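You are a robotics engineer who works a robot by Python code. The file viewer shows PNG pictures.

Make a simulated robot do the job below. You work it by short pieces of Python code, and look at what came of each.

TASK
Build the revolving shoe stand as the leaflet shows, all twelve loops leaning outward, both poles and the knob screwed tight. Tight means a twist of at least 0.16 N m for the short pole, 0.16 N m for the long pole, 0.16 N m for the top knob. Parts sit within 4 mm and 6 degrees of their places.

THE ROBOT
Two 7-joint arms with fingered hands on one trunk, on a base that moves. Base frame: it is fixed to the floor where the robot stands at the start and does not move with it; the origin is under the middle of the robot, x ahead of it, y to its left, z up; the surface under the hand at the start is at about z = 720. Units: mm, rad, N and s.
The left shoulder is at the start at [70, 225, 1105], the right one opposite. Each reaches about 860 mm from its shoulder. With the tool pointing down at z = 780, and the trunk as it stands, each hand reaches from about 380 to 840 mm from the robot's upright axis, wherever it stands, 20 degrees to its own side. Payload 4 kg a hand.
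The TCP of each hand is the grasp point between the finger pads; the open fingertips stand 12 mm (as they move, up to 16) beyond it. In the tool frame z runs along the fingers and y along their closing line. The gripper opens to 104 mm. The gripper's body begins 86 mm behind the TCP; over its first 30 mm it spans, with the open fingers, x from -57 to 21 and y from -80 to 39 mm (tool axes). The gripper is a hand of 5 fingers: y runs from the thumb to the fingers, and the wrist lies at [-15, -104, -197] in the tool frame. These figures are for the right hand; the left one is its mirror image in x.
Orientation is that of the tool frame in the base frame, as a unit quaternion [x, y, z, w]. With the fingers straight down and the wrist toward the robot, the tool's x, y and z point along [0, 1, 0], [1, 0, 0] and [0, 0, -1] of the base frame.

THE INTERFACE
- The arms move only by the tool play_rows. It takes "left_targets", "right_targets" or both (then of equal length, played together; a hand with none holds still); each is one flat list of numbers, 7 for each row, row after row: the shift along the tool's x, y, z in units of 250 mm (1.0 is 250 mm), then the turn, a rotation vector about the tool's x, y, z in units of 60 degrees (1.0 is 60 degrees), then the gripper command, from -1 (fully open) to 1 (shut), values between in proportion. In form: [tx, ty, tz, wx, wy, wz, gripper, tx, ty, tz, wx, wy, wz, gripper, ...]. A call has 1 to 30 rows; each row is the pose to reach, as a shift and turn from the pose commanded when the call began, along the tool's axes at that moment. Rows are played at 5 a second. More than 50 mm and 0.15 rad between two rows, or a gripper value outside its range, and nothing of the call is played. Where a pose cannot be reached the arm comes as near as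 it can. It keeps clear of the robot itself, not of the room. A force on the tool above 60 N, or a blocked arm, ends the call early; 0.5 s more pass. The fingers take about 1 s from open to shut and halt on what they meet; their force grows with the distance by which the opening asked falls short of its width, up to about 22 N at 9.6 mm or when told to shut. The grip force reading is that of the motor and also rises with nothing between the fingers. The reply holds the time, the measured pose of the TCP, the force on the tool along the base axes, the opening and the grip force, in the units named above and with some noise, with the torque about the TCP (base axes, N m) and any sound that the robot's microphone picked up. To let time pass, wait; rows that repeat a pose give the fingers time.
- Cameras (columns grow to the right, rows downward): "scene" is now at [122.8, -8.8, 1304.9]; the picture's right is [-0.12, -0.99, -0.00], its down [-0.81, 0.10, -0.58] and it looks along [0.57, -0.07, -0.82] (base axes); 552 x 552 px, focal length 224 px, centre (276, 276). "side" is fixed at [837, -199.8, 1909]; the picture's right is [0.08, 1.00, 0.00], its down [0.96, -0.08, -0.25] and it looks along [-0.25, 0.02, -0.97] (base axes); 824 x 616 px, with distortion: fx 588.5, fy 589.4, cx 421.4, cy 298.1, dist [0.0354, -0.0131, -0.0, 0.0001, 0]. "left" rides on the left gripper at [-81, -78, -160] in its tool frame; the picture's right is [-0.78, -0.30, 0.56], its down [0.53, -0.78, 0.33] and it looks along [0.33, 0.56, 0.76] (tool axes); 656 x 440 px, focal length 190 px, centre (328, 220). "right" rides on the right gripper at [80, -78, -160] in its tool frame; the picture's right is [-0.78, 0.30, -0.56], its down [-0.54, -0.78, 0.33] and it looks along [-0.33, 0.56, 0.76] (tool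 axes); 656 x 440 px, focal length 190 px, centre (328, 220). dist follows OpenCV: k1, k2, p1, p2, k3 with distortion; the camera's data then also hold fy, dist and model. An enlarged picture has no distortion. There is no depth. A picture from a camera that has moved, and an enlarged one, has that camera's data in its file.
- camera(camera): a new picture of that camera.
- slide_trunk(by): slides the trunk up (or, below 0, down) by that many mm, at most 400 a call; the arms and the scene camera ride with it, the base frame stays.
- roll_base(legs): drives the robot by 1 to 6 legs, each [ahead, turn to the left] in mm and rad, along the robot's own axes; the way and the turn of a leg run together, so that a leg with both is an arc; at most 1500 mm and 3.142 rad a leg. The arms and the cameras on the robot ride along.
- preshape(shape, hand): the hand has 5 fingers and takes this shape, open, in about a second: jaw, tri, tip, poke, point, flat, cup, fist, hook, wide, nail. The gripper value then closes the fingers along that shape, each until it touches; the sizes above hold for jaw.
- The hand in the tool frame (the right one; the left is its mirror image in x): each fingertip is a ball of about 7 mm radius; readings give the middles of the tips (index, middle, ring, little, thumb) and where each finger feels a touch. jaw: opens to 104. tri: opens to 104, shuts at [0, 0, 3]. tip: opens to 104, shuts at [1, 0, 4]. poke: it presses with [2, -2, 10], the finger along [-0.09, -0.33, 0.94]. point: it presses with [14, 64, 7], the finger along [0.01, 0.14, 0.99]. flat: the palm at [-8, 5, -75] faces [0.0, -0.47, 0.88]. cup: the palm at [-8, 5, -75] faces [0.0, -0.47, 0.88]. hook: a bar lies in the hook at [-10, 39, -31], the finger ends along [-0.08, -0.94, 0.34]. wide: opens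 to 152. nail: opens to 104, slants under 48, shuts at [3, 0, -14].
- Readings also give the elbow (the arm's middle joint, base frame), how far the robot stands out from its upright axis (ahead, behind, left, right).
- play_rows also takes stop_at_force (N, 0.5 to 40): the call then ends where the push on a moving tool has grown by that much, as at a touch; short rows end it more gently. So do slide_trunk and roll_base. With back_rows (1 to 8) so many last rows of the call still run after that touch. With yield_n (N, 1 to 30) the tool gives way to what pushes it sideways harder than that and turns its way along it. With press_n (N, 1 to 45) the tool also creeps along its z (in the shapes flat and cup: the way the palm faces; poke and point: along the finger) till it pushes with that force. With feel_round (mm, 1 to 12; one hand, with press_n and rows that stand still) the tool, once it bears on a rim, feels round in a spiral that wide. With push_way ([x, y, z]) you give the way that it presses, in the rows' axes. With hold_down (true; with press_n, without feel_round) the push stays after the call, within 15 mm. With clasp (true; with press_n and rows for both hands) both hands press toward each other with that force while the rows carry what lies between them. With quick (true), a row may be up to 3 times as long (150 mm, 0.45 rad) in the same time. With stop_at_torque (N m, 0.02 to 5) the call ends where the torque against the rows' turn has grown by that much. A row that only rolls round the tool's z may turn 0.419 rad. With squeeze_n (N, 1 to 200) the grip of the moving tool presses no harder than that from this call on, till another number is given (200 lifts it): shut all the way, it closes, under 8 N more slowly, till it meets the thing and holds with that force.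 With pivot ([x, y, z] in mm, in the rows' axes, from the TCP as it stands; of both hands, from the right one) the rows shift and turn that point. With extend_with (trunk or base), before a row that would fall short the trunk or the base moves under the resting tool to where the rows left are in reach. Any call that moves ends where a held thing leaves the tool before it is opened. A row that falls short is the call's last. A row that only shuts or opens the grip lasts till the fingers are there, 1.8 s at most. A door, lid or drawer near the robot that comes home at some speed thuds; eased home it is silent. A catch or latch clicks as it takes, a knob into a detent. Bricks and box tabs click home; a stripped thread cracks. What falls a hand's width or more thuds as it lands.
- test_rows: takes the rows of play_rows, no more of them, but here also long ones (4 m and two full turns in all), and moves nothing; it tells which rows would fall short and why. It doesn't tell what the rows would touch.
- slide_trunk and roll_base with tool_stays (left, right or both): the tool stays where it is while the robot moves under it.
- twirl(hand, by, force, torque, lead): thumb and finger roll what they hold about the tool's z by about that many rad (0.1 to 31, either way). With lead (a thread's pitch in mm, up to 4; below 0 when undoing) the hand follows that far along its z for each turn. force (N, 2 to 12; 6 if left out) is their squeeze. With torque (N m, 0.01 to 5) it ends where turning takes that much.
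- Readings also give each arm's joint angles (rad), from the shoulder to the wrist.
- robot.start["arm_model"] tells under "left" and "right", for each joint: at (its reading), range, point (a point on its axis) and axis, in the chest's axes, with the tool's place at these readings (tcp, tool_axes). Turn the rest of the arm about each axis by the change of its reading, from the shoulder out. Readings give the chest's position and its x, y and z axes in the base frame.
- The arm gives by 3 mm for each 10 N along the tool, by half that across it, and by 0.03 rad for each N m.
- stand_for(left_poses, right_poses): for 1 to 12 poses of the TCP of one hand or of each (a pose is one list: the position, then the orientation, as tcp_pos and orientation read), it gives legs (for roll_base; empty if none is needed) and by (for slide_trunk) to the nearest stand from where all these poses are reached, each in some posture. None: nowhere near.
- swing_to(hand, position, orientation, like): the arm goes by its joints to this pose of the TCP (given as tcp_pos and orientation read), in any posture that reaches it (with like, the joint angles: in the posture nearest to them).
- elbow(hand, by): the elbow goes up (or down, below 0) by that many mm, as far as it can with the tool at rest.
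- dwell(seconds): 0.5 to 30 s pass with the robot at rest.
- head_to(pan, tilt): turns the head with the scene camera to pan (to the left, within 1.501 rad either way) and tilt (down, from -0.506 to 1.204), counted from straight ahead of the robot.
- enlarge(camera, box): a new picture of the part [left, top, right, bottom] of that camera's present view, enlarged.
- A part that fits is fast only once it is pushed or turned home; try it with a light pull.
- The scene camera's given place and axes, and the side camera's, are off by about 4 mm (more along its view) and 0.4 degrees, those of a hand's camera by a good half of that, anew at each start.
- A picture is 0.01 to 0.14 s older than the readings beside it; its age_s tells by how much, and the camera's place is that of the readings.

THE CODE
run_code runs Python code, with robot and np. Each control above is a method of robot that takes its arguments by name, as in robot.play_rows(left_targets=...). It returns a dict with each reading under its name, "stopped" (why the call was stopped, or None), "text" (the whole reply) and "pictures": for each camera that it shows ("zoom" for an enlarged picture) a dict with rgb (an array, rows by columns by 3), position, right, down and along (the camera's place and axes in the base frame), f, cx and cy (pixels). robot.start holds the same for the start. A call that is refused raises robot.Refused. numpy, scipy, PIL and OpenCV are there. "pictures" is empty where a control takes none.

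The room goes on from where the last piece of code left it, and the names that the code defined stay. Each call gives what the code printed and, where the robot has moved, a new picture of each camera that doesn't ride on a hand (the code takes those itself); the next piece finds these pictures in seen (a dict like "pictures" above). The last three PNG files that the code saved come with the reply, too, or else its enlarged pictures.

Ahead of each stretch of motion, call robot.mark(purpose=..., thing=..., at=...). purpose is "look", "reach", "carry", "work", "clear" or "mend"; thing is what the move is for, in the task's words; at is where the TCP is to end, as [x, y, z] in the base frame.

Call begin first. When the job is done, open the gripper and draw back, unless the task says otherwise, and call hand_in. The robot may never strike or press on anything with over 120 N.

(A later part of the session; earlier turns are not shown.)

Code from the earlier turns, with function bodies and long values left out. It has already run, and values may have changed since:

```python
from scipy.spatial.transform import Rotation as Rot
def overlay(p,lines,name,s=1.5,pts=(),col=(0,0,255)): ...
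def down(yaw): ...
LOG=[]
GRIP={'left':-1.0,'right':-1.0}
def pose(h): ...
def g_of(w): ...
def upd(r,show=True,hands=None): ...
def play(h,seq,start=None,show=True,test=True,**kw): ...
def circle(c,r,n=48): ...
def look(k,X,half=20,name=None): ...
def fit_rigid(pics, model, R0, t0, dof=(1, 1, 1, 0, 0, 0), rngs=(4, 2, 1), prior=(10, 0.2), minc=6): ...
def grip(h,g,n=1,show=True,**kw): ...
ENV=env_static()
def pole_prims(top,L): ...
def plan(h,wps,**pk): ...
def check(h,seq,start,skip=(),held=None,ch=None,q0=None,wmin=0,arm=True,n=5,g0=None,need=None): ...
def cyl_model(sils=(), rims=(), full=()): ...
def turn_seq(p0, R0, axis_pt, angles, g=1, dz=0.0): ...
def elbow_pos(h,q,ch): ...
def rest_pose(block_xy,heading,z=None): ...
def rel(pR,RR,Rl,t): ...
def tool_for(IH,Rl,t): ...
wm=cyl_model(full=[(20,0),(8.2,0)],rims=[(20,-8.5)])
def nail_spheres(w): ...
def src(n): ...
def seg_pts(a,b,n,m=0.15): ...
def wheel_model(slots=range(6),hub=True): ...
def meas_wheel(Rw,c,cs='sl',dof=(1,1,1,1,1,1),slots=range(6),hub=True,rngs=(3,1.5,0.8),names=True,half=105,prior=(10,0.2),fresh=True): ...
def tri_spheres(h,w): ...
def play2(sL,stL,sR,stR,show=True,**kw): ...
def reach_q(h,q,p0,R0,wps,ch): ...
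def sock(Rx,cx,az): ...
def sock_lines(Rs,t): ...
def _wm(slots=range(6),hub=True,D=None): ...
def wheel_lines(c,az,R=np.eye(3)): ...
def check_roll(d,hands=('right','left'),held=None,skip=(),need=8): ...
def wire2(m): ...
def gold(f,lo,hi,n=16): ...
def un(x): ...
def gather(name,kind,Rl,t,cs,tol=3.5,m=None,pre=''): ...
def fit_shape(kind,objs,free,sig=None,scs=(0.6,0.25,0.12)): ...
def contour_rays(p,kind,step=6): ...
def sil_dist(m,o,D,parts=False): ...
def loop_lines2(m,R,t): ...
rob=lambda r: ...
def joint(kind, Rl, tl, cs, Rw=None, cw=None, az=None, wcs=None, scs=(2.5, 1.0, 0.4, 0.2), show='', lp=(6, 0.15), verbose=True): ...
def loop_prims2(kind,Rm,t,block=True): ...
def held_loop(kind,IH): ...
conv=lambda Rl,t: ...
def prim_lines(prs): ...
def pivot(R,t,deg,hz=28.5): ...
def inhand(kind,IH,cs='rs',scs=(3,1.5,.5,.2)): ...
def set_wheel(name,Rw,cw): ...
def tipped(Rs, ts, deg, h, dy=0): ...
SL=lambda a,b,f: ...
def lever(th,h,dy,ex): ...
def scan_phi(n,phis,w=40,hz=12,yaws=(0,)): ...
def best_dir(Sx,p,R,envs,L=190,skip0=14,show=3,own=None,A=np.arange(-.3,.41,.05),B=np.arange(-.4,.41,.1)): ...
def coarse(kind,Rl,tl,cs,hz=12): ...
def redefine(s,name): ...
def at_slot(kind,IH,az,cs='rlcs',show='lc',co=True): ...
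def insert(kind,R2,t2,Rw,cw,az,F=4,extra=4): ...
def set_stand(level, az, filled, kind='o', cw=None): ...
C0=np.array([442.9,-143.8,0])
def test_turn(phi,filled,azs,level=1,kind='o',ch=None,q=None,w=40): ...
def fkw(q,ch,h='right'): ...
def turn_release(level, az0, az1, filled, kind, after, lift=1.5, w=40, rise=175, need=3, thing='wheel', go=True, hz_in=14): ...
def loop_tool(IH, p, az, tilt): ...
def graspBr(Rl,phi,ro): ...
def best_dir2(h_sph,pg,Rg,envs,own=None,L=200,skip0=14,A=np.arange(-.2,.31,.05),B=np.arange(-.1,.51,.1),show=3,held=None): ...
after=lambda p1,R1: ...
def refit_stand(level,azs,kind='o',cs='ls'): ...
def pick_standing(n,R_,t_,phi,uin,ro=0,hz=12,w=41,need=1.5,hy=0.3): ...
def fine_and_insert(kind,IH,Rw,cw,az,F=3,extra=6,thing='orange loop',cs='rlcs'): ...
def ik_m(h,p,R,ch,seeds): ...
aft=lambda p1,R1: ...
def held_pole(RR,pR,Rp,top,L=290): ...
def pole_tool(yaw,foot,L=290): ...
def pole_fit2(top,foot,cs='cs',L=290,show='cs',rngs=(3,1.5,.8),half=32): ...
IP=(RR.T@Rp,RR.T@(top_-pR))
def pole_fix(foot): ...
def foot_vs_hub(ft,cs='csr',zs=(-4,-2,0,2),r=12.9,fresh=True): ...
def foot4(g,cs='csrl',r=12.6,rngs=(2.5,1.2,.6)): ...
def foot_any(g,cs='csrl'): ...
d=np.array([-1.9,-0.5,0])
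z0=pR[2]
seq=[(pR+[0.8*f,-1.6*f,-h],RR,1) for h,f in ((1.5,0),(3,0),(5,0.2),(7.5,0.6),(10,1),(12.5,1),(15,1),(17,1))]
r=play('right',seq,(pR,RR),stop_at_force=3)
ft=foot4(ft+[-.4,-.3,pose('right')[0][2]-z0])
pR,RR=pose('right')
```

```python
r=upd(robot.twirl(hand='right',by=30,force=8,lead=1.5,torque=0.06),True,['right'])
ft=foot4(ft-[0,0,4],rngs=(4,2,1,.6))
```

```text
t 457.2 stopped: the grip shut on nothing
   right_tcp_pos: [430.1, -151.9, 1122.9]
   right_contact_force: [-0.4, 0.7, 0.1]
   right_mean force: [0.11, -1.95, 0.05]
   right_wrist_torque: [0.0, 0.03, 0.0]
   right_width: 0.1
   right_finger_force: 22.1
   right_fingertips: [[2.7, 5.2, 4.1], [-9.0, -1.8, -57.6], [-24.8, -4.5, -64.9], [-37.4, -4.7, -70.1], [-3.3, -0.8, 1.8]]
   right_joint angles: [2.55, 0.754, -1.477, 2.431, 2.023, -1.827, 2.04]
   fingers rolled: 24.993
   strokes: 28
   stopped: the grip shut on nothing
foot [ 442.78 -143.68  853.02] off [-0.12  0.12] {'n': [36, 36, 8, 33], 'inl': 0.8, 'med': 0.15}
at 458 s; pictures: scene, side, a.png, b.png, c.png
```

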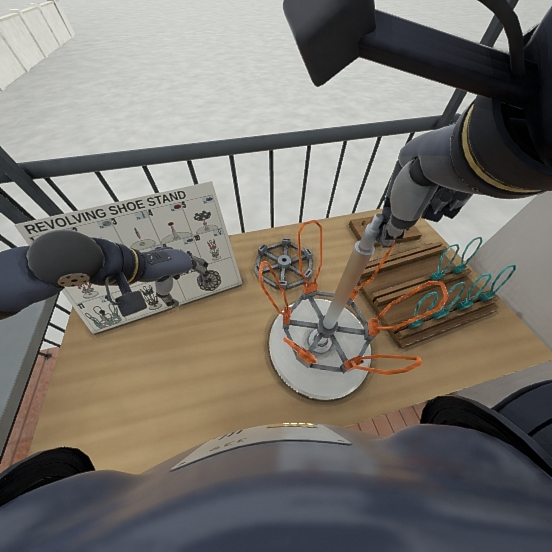

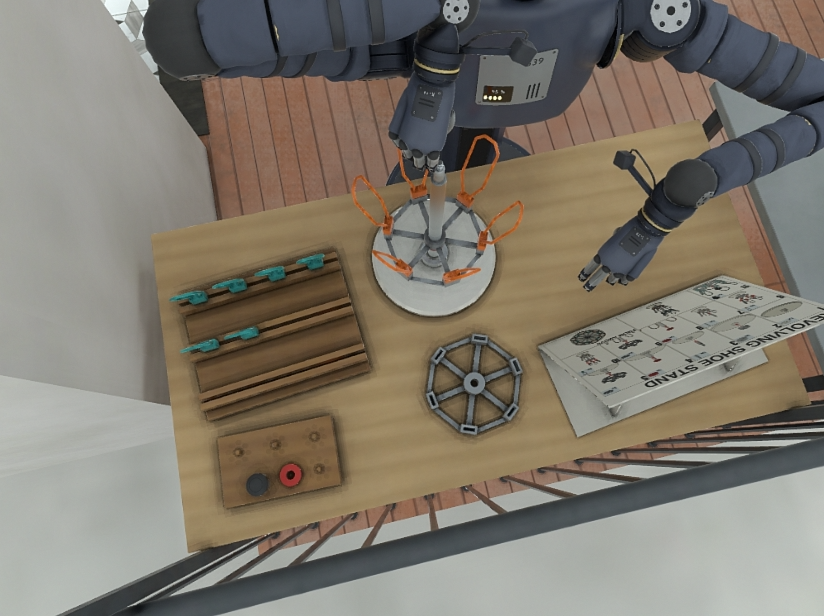

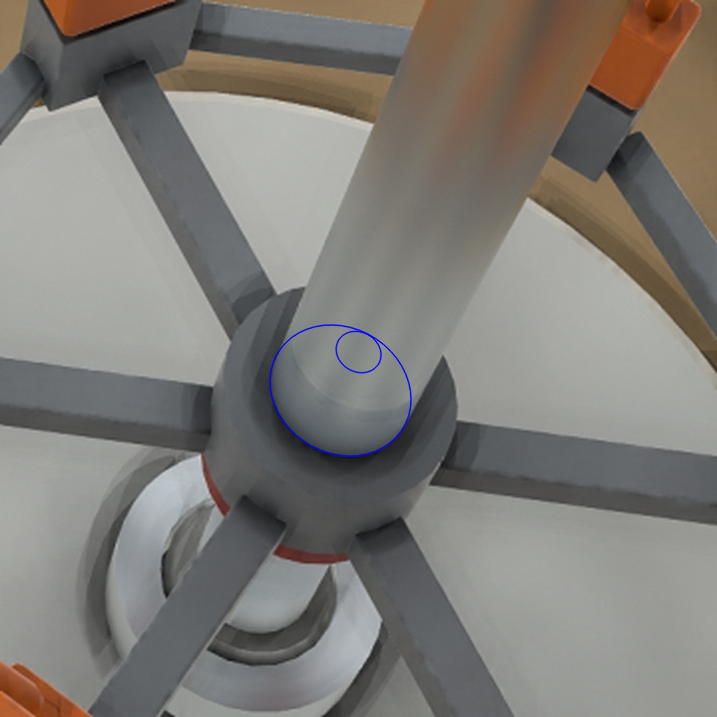

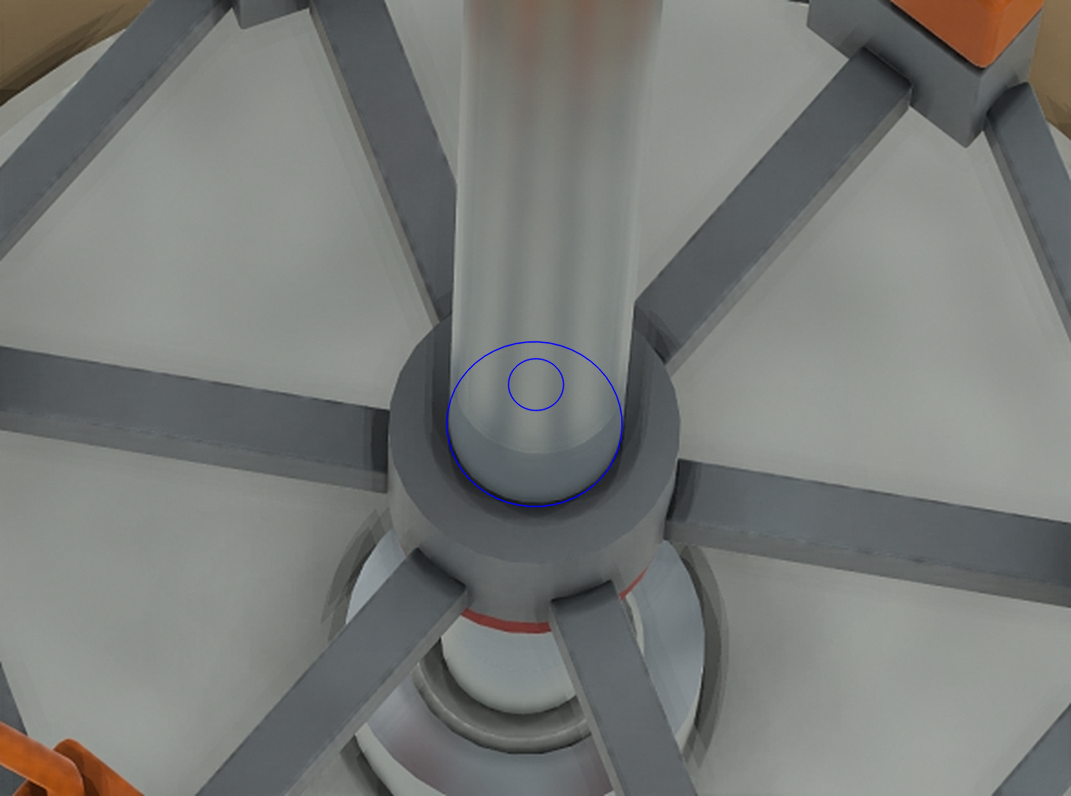

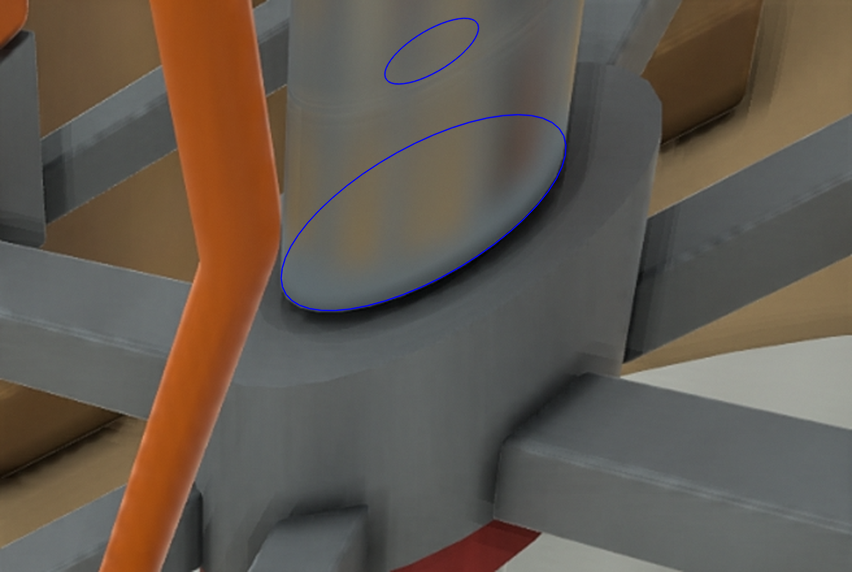

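```python
pR,RR=pose('right'); print(pR,RR,np.degrees(np.arctan2(RR[1,1],RR[0,1])))
Rp,top2,_=pole_fit2(C0+[0,0,1144],C0+[0,0,854],'cs',show='')
print(r['text'])
look('c_t',[top2-[0,0,25]],45,'a.png'); look('s_t',[top2-[0,0,25]],45,'b.png')
for L_ in LOG:
    if 'tight' in str(L_.get('stopped')) or 'torque' in str(L_.get('stopped')): print(L_['clock'],L_['stopped'],L_['right_tcp_pos'],L_['right_wrist_torque'],L_['right_fingertips'],L_.get('right_touch'),L_['right_width'])
```

```text
[ 428.67 -153.42 1121.82] [[ 0.4   0.92  0.02]
 [ 0.92 -0.4   0.01]
 [ 0.02  0.02 -1.  ]] -23.532701645256573
cs top [ 442.85 -143.07 1144.25] axis [0.0024, 0.0013, 1.0] foot [ 442.17 -143.44  854.25] {'n': [151, 149, 72, 66], 'inl': 0.86, 'med': 0.12}
clock: 457.2
left_tcp_pos: [537.1, 152.1, 884.7]
left_orientation: [0.932, 0.362, 0.004, 0.004]
left_contact_force: [-0.1, -0.9, -0.3]
left_mean force: [-0.02, 0.02, -0.03]
left_wrist_torque: [0.0, 0.01, 0.02]
left_width: 61.4
left_finger_force: 0.0
left_shape: tri
left_fingertips: [[-9.7, 37.2, 4.4], [9.2, 38.2, 4.0], [24.7, -7.0, -55.2], [35.9, -7.7, -61.8], [-0.1, -38.4, 3.1]]
left_joint angles: [1.145, 1.148, -1.201, 2.391, -1.958, 1.073, -2.724]
left_elbow: [346.5, 520.7, 1048.0]
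right_tcp_pos: [430.1, -151.9, 1122.9]
right_orientation: [0.836, 0.549, 0.012, 0.003]
right_contact_force: [-0.4, 0.7, 0.1]
right_mean force: [0.11, -1.95, 0.05]
right_wrist_torque: [0.0, 0.03, 0.0]
right_width: 0.1
right_finger_force: 22.1
right_shape: tip
right_fingertips: [[2.7, 5.2, 4.1], [-9.0, -1.8, -57.6], [-24.8, -4.5, -64.9], [-37.4, -4.7, -70.1], [-3.3, -0.8, 1.8]]
right_joint angles: [2.55, 0.754, -1.477, 2.431, 2.023, -1.827, 2.04]
right_elbow: [351.4, -436.2, 1318.5]
trunk travel left (down, up): [-601.0, 339.0]
robot x, y, heading: [136.0, 1.8, 0.004]
stands out: [462.0, 270.0, 586.0, 503.0]
chest position: [136.4, 0.5, 1106.8]
chest axes: [[1.0, 0.005, -0.0001], [-0.005, 1.0, 0.0], [0.0001, 0.0, 1.0]]
head pan, tilt: [-0.117, 0.955]
fingers rolled: 24.993
strokes: 28
stopped: the grip shut on nothing
130.6 stopped in row 12 (right hand): the torque grew by the amount asked; the commanded pose is now the measured one [443.3, -143.6, 812.8] [0.01, 0.0, 0.23] [[8.0, 12.9, 4.3], [-9.9, 13.0, 2.9], [-26.2, -4.5, -65.1], [-36.9, -4.7, -70.1], [-1.9, -17.3, 3.6]] [[5.9, 10.2, 4.6], [-6.9, 8.6, 4.5], None, None, [-1.3, -13.3, 3.2]] 13.1
at 458 s; pictures: a.png, b.png
```

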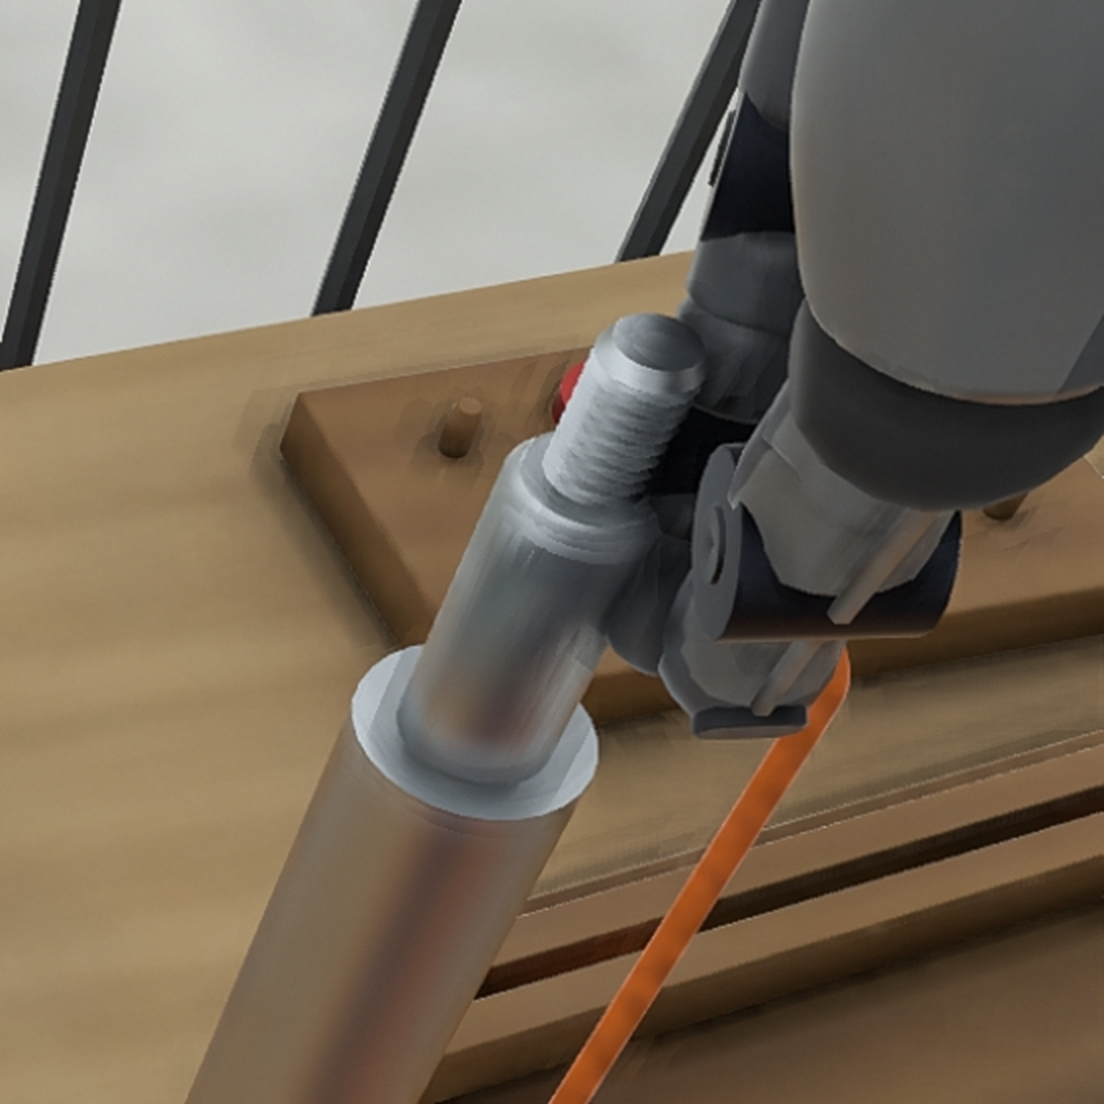

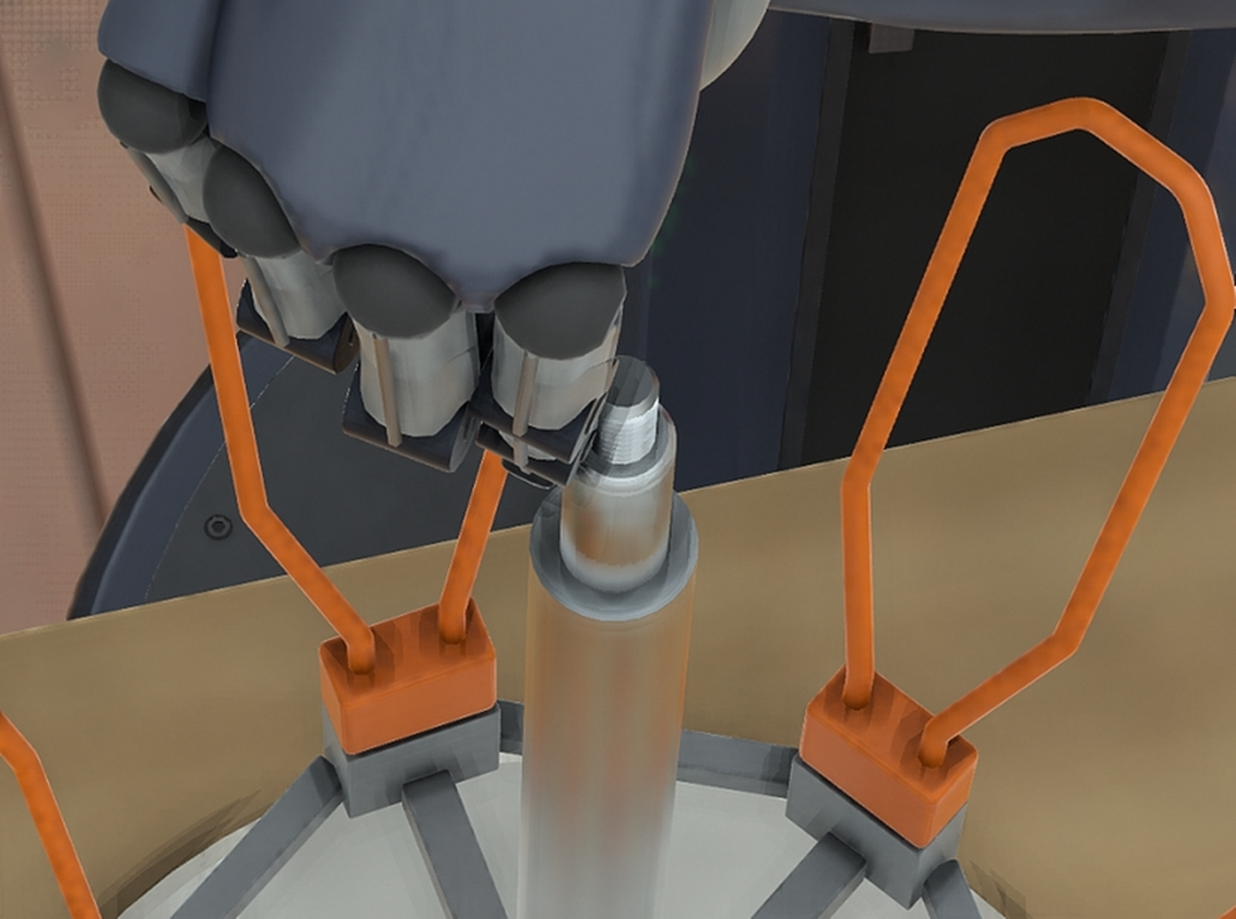

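```python
TOP2=np.array([442.85,-143.3,1144.2]); ENV['pole2']=pole_prims(TOP2,291)
pa=TOP2+[0,0,32]; Rt=down(95)
wps=[(pR-RR[:,0]*7-RR[:,1]*4+[0,0,14],None,None),(pR-RR[:,0]*8-RR[:,1]*5+[0,0,50],down(-5),None),(pa,Rt,-0.2)]
seq,s0=plan('right',wps,step=30,rstep=0.145,ease=(2,2),blend=12); seq=[(p,R,1 if i<4 else g) for i,(p,R,g) in enumerate(seq)]
check('right',seq,s0,n=5)
robot.mark(purpose='reach',thing='long pole',at=(TOP2-[0,0,57]).tolist())
r=play('right',seq,s0)
r=upd(robot.preshape(shape='tri',hand='right'),True,['right']); GRIP['right']=-1
```

```text
17 rows; ik err 0.0 margin 0.08 j 4 | ['hand-pole2:0.2@0', 'arm-S5:81.7@0', 'arm-S4:117.1@16', 'hand-S5:141.4@0', 'hand-S4:148.3@0'] q [ 1.95  0.97 -1.06  2.03  2.43 -1.54 -0.27]
t 461.3 stopped: None
   right_tcp_pos: [443.2, -142.1, 1177.2]
   right_contact_force: [0.2, 0.3, -0.1]
   right_wrist_torque: [-0.01, 0.02, 0.04]
   right_width: 62.8
   right_finger_force: 0.1
   right_fingertips: [[-1.2, 37.7, 3.9], [-8.8, -3.3, -47.3], [-24.7, -7.2, -56.0], [-36.6, -7.7, -61.7], [-0.6, -39.0, 3.2]]
   right_joint angles: [1.951, 0.967, -1.051, 2.028, 2.421, -1.539, -0.269]
   right joints allow a turn about the tool's z of: [3.84, -1.396]
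t 462.2 stopped: None
   right_tcp_pos: [443.3, -141.9, 1177.0]
   right_contact_force: [-0.2, 0.9, 0.2]
   right_wrist_torque: [0.01, -0.02, 0.0]
   right_width: 100.4
   right_finger_force: 0.1
   right_fingertips: [[7.8, 57.7, 3.5], [-9.6, 52.8, 3.6], [-24.7, -7.2, -56.0], [-36.6, -7.7, -61.7], [1.3, -59.3, 2.3]]
   right_joint angles: [1.951, 0.967, -1.052, 2.028, 2.421, -1.538, -0.265]
at 462 s; pictures: scene, side
```

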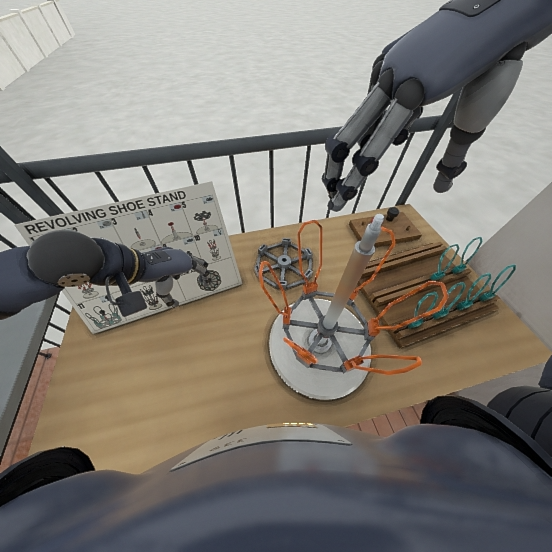

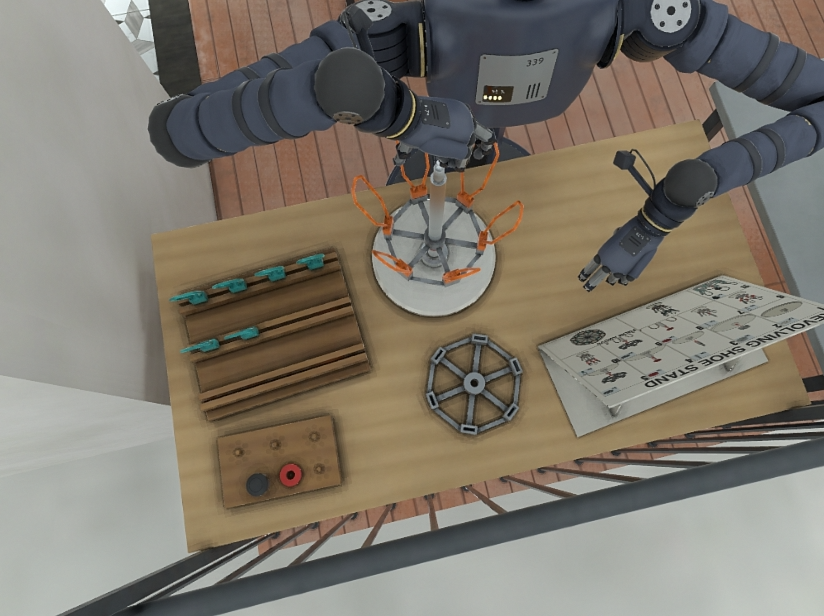

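```python
pg=TOP2-[0,0,57]-Rt@[-0.7,-1.0,0]
seq,s0=plan('right',[(pg+[0,0,45],Rt,g_of(62)),(pg,None,g_of(44))],step=26,ease=(1,3))
r=play('right',seq,s0,show=False); pR,RR=pose('right'); print(r['stopped'],r.get('right_touch'),r['right_fingertips'],pR-pg)
for cs in ('r','c','s','cs'):
    F=[look(c+'_t',[TOP2,TOP2-[0,0,130]],18) for c in cs]
    _,t_,info=fit_rigid(F,cyl_model(sils=[(12.6,-130,-75),(7.6,-46,-20)],rims=[(12.6,-51)],full=[(3.9,0)]),np.eye(3),TOP2,dof=(1,1,0,0,0,0),rngs=(3,1.5,.7),minc=3); print(cs,t_,info,'axis in tool',RR.T@(t_-[0,0,60]-pR))
print('model',RR.T@(TOP2-[0,0,60]-pR))
```

```text
None None [[8.9, 28.9, 4.1], [-8.3, 27.9, 3.8], [-24.7, -7.2, -56.0], [-36.0, -8.6, -62.2], [0.0, -28.8, 3.0]] [-0.17 -1.34  1.31]
r [ 442.21 -143.25 1144.2 ] {'n': [87], 'inl': 0.82, 'med': 0.04} axis in tool [-0.37  0.43  4.31]
c [ 442.87 -143.88 1144.2 ] {'n': [109], 'inl': 0.81, 'med': 0.14} axis in tool [-0.98 -0.25  4.3 ]
s [ 446.7  -143.64 1144.2 ] {'n': [58], 'inl': 0.64, 'med': 0.18} axis in tool [-4.81 -0.37  4.29]
cs [ 442.65 -143.64 1144.2 ] {'n': [110, 37], 'inl': 0.66, 'med': 0.25} axis in tool [-0.77  0.01  4.3 ]
model [-1.01  0.33  4.3 ]
at 464 s; pictures: scene, side, 2323_zoom.png, 2325_zoom.png, 2327_zoom.png
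```

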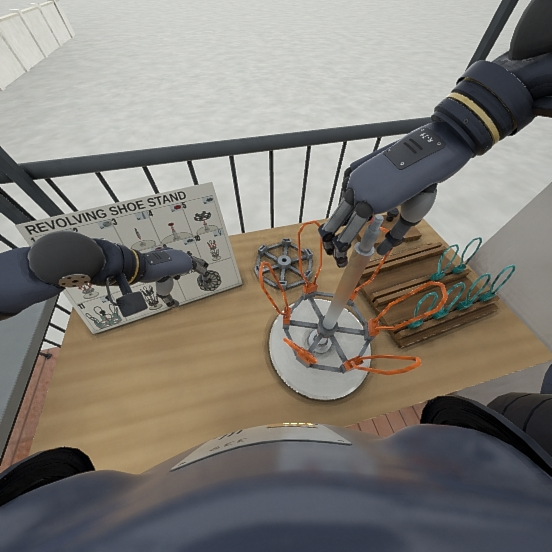

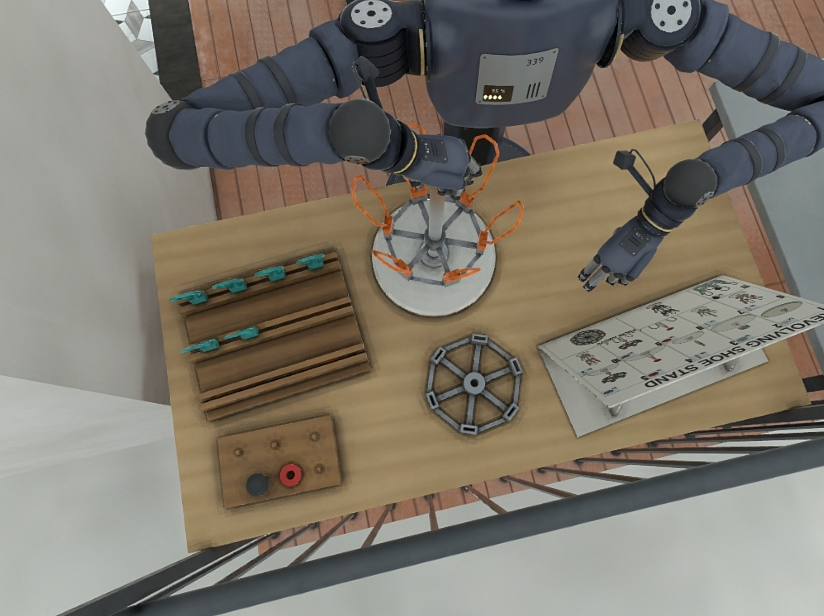

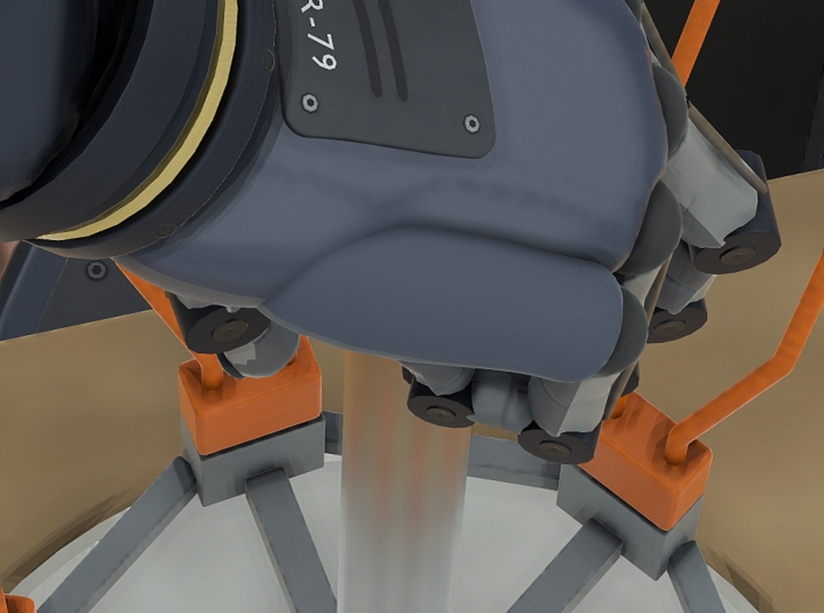

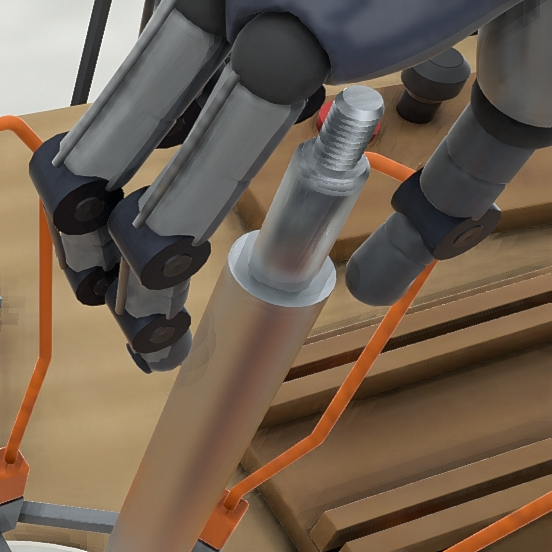

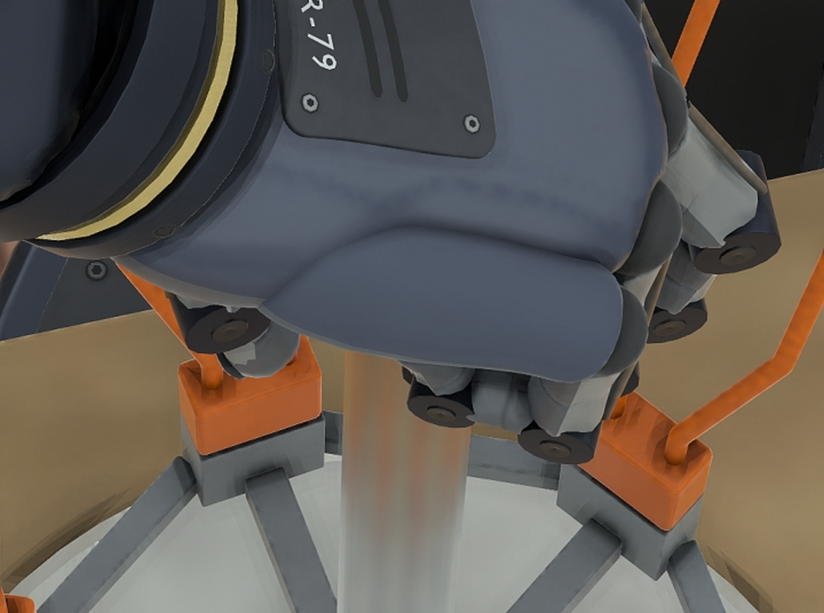

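```python
r=grip('right',1,n=2,squeeze_n=22)
if np.linalg.norm(r['right_mean force'][:2] if 'right_mean force' in r else r['right_contact_force'][:2])<3:
    pR,RR=pose('right'); ax=pR+RR@[-0.6,0.2,4]
    robot.mark(purpose='work',thing='long pole',at=pR.tolist())
    r=play('right',turn_seq(pR,RR,ax,np.arange(1,21)*0.04),(pR,RR),stop_at_torque=0.25)
    p_,R_=pose('right'); print('turned',np.degrees(Rot.from_matrix(RR.T@R_).as_rotvec()))
```

```text
t 465.6 stopped: None
   right_tcp_pos: [443.9, -142.4, 1088.8]
   right_contact_force: [0.8, 0.3, -0.5]
   right_mean force: [0.04, 0.26, 0.0]
   right_wrist_torque: [-0.02, 0.03, 0.01]
   right_width: 16.7
   right_finger_force: 15.7
   right_fingertips: [[9.0, 13.9, 3.8], [-8.8, 14.4, 4.3], [-24.8, -6.1, -56.6], [-36.0, -7.9, -63.9], [-0.1, -17.7, 3.1]]
   right_touch: [[7.5, 10.1, 4.4], [-5.7, 10.2, 4.4], -, -, [0.5, -13.0, 3.2]]
   right_joint angles: [1.775, 1.084, -1.11, 2.238, 2.304, -1.391, -0.342]
   right joints allow a turn about the tool's z of: [1.047, -2.793]
t 470.3 stopped: stopped in row 13 (right hand): the torque grew by the amount asked; the commanded pose is now the measured one
   right_tcp_pos: [441.6, -141.2, 1088.8]
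   right_contact_force: [0.1, -0.3, 1.5]
   right_wrist_torque: [0.01, 0.02, 0.23]
   right_width: 14.7
   right_finger_force: 21.7
   right_fingertips: [[8.4, 13.3, 4.4], [-10.3, 14.1, 3.5], [-24.9, -4.4, -65.2], [-36.8, -5.6, -70.1], [-1.3, -18.0, 3.2]]
   right_touch: [[5.6, 9.4, 3.7], [-7.8, 10.5, 2.5], -, -, [-1.9, -12.5, 2.6]]
   right_joint angles: [1.866, 1.162, -1.121, 2.374, 2.112, -1.316, 0.162]
   right joints allow a turn about the tool's z of: [0.524, -3.316]
   stopped in row 13 (right hand): the torque grew by the amount asked; the commanded pose is now the measured one
turned [-0.32  0.15 26.35]
at 470 s; pictures: scene, side
```

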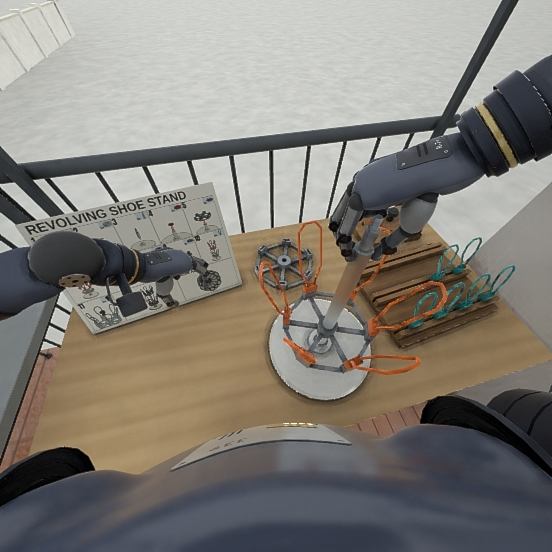

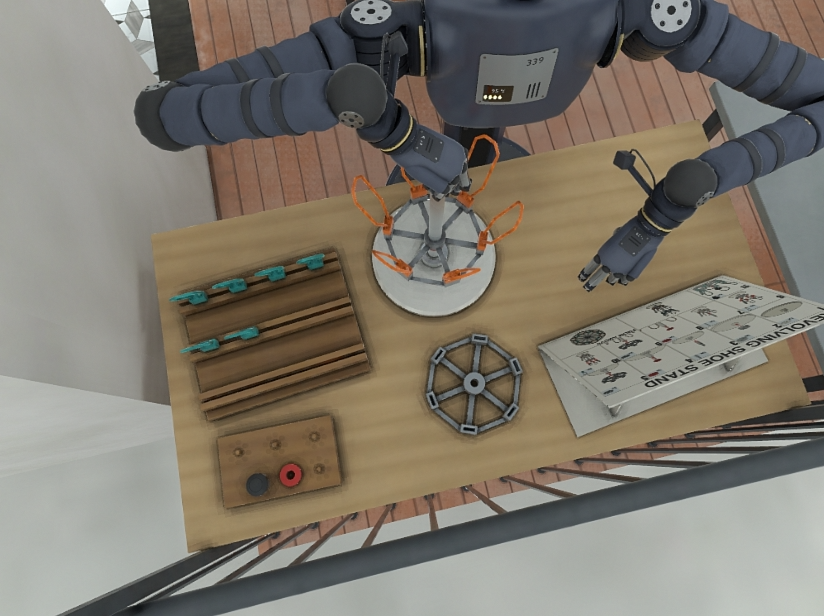

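```python
for L_ in LOG:
    if L_.get('right_shape')=='nail':
        R_=Rot.from_quat(L_['right_orientation']).as_matrix()
        print(L_['clock'],str(L_['stopped'])[:30],L_['right_tcp_pos'],'z',R_[:,2].round(2).tolist(),'yaw',round(np.degrees(np.arctan2(R_[1,1],R_[0,1]))),'w',L_['right_width'],L_['right_finger_force'],L_['right_contact_force'],'\n    ',L_['right_fingertips'],L_.get('right_touch'))
F=[look(c+'_p',[[860.9,-451.9,748]],40) for c in 'cs']
Ro,tw,info=fit_rigid(F,wm,np.eye(3),np.array([860.9,-451.9,751]),dof=(1,1,1,0,0,0),rngs=(4,2,1)); print(tw,info)
for p,n in zip(F,'ab'): overlay(p,circle(tw,20)+circle(tw,8.2),n+'.png',1.2)
```

```text
170.1 None [746.8, -320.0, 801.7] z [-0.09, -0.1, -0.99] yaw -42 w 97.4 0.0 [-0.5, -0.2, 0.6] 
     [[0.0, 56.6, 2.5], [-8.1, -3.8, -48.3], [-25.0, -6.9, -56.1], [-36.2, -9.1, -60.4], [-0.2, -58.6, 2.0]] None
172.0 None [753.2, -331.8, 752.0] z [-0.09, -0.1, -0.99] yaw -42 w 53.4 0.0 [-0.2, 0.5, -0.1] 
     [[1.4, 30.9, -11.4], [-8.8, -4.8, -48.1], [-25.4, -7.4, -55.5], [-35.5, -8.4, -61.9], [-0.3, -33.3, -10.2]] None
173.4 None [751.0, -334.3, 719.5] z [-0.12, -0.15, -0.98] yaw -38 w 50.4 0.1 [-1.4, 0.5, 0.4] 
     [[0.7, 31.1, -11.9], [-9.1, -4.4, -47.2], [-25.2, -7.4, -54.9], [-37.6, -8.1, -61.6], [0.1, -32.4, -13.1]] None
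174.7 None [750.3, -334.0, 715.5] z [-0.12, -0.15, -0.98] yaw -38 w 49.8 0.0 [-0.5, -1.3, 3.6] 
     [[1.7, 32.2, -12.9], [-9.1, -4.4, -47.2], [-25.2, -7.4, -54.9], [-37.6, -8.1, -61.6], [0.1, -32.4, -13.1]] [[4.3, 29.0, -5.3], None, None, None, None]
176.4 None [750.4, -334.6, 714.6] z [-0.12, -0.15, -0.98] yaw -38 w 34.6 6.1 [-0.6, -0.9, 3.3] 
     [[2.8, 23.7, -13.4], [-9.2, -4.2, -54.9], [-24.2, -6.6, -61.6], [-36.0, -8.7, -67.2], [2.6, -26.0, -14.5]] [[1.7, 20.3, -10.8], None, None, None, [2.1, -20.3, -14.8]]
177.7 None [750.8, -333.9, 739.0] z [-0.12, -0.15, -0.98] yaw -38 w 34.0 6.1 [0.4, -0.1, 0.5] 
     [[2.8, 23.7, -13.4], [-9.3, -2.7, -57.7], [-25.5, -4.8, -66.7], [-36.8, -4.9, -72.0], [2.6, -26.0, -14.5]] [[1.0, 19.8, -13.4], None, None, None, [1.1, -19.9, -14.0]]
180.7 None [750.8, -334.3, 738.9] z [-0.12, -0.15, -0.98] yaw -38 w 34.0 6.3 [-0.9, 0.1, 1.2] 
     [[2.8, 23.7, -13.4], [-9.3, -2.7, -57.7], [-25.5, -4.8, -66.7], [-36.8, -4.9, -72.0], [2.6, -26.0, -14.5]] [[1.0, 19.4, -12.7], None, None, None, [2.1, -19.5, -13.5]]
183.7 None [750.8, -334.3, 738.9] z [-0.12, -0.15, -0.98] yaw -38 w 34.0 5.7 [1.3, 0.8, -0.2] 
     [[2.8, 23.7, -13.4], [-9.3, -2.7, -57.7], [-25.5, -4.8, -66.7], [-36.8, -4.9, -72.0], [2.6, -26.0, -14.5]] [[1.5, 20.1, -13.6], None, None, None, [1.2, -20.6, -13.9]]
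186.8 None [602.8, -143.6, 889.0] z [-0.08, -0.18, -0.98] yaw -23 w 33.8 5.5 [-1.1, 0.2, -0.4] 
     [[1.7, 24.4, -13.1], [-9.3, -2.7, -57.7], [-25.5, -4.8, -66.7], [-36.8, -4.9, -72.0], [2.6, -26.0, -14.5]] [[-0.3, 18.7, -10.3], None, None, None, [4.1, -19.8, -12.1]]
188.5 None [441.4, -144.0, 889.0] z [-0.08, -0.18, -0.98] yaw -23 w 33.8 5.9 [0.1, -0.1, 0.1] 
     [[1.7, 24.4, -13.1], [-9.3, -2.7, -57.7], [-25.5, -4.8, -66.7], [-36.8, -4.9, -72.0], [2.6, -26.0, -14.5]] [[0.3, 18.0, -9.6], None, None, None, [4.2, -20.0, -12.1]]
190.3 None [441.1, -144.1, 854.8] z [-0.08, -0.18, -0.98] yaw -23 w 33.8 5.8 [-0.4, 0.2, -0.4] 
     [[1.7, 24.4, -13.1], [-9.3, -2.7, -57.7], [-25.5, -4.8, -66.7], [-36.8, -4.9, -72.0], [2.6, -26.0, -14.5]] [[0.1, 19.7, -9.2], None, None, None, [3.5, -20.6, -11.7]]
191.8 stopped in row 5 (right hand): [439.8, -143.7, 848.1] z [-0.08, -0.18, -0.98] yaw -23 w 33.8 6.2 [0.1, -0.8, 0.3] 
     [[2.2, 23.6, -13.8], [-9.3, -2.7, -57.7], [-25.5, -4.8, -66.7], [-36.8, -4.9, -72.0], [2.6, -26.0, -14.5]] [[0.2, 19.6, -10.9], None, None, None, [3.5, -20.2, -12.1]]
193.1 stopped in row 4 (right hand): [440.0, -144.0, 849.2] z [-0.08, -0.18, -0.98] yaw -23 w 32.6 5.6 [0.0, -0.3, -0.2] 
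     [[3.3, 22.8, -14.2], [-9.3, -3.3, -57.3], [-25.2, -4.8, -63.6], [-36.7, -5.8, -68.8], [1.8, -25.5, -14.9]] [[0.6, 17.3, -11.4], None, None, None, [6.2, -19.8, -8.0]]
194.7 None [439.6, -143.8, 849.1] z [-0.08, -0.18, -0.98] yaw -23 w 48.0 0.0 [-0.5, 0.2, -0.4] 
     [[1.0, 31.0, -14.7], [-9.2, -4.6, -47.2], [-24.8, -7.4, -55.9], [-35.8, -9.4, -62.9], [1.0, -31.5, -14.0]] None
196.9 None [438.5, -145.6, 863.2] z [-0.1, -0.16, -0.98] yaw -32 w 16.9 0.1 [0.1, -0.1, 0.5] 
     [[2.8, 14.2, -14.7], [-9.5, -4.0, -47.8], [-24.8, -7.4, -55.9], [-36.1, -8.2, -61.9], [1.7, -16.0, -15.9]] None
198.6 None [443.3, -147.1, 851.0] z [-0.1, -0.16, -0.98] yaw -32 w 16.9 0.0 [1.4, 0.1, 0.1] 
     [[3.1, 16.3, -13.5], [-9.4, -3.7, -47.5], [-25.7, -6.8, -55.3], [-38.0, -8.5, -62.0], [2.0, -16.6, -15.0]] None
200.9 None [499.3, -324.8, 962.3] z [-0.0, -0.0, -1.0] yaw -20 w 42.0 0.1 [-0.9, 0.0, -0.1] 
     [[1.0, 28.8, -12.4], [-9.4, -3.7, -47.5], [-25.7, -6.8, -55.3], [-38.0, -8.5, -62.0], [2.3, -30.0, -13.9]] None
202.2 None [499.4, -324.6, 962.3] z [-0.0, -0.0, -1.0] yaw -20 w 42.0 0.1 [0.2, -1.5, 0.2] 
     [[1.0, 28.8, -12.4], [-9.4, -3.7, -47.5], [-25.7, -6.8, -55.3], [-38.0, -8.5, -62.0], [2.3, -30.0, -13.9]] None
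203.7 None [499.3, -324.6, 962.3] z [-0.0, -0.0, -1.0] yaw -20 w 42.0 0.0 [0.3, 0.8, -0.5] 
     [[1.0, 28.8, -12.4], [-9.4, -3.7, -47.5], [-25.7, -6.8, -55.3], [-38.0, -8.5, -62.0], [2.3, -30.0, -13.9]] None
205.0 None [499.4, -324.6, 962.4] z [-0.0, -0.0, -1.0] yaw -20 w 42.0 0.0 [0.4, 0.1, 0.1] 
     [[1.0, 28.8, -12.4], [-9.4, -3.7, -47.5], [-25.7, -6.8, -55.3], [-38.0, -8.5, -62.0], [2.3, -30.0, -13.9]] None
207.9 None [499.5, -324.9, 962.5] z [-0.0, -0.0, -1.0] yaw -20 w 42.0 0.0 [-0.6, 0.1, 0.1] 
     [[1.0, 28.8, -12.4], [-9.4, -3.7, -47.5], [-25.7, -6.8, -55.3], [-38.0, -8.5, -62.0], [2.3, -30.0, -13.9]] None
210.1 stopped in row 9 (left hand):  [499.5, -324.9, 962.3] z [-0.0, -0.0, -1.0] yaw -20 w 42.0 0.0 [0.1, 0.0, 0.1] 
     [[1.0, 28.8, -12.4], [-9.4, -3.7, -47.5], [-25.7, -6.8, -55.3], [-38.0, -8.5, -62.0], [2.3, -30.0, -13.9]] None
212.8 stopped in row 10 (left hand): [499.4, -324.9, 962.3] z [-0.0, -0.0, -1.0] yaw -20 w 42.0 0.0 [-0.4, 0.0, -0.5] 
     [[1.0, 28.8, -12.4], [-9.4, -3.7, -47.5], [-25.7, -6.8, -55.3], [-38.0, -8.5, -62.0], [2.3, -30.0, -13.9]] None
217.1 None [530.9, -247.0, 924.8] z [-0.28, -0.12, -0.95] yaw -58 w 42.0 0.0 [-0.5, 0.2, -0.4] 
     [[1.0, 28.8, -12.4], [-9.4, -3.7, -47.5], [-25.7, -6.8, -55.3], [-38.0, -8.5, -62.0], [2.3, -30.0, -13.9]] None
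[ 860.94 -452.38  751.07] {'n': [48, 71], 'inl': 0.79, 'med': 0.13}
at 470 s; pictures: a.png, b.png
```

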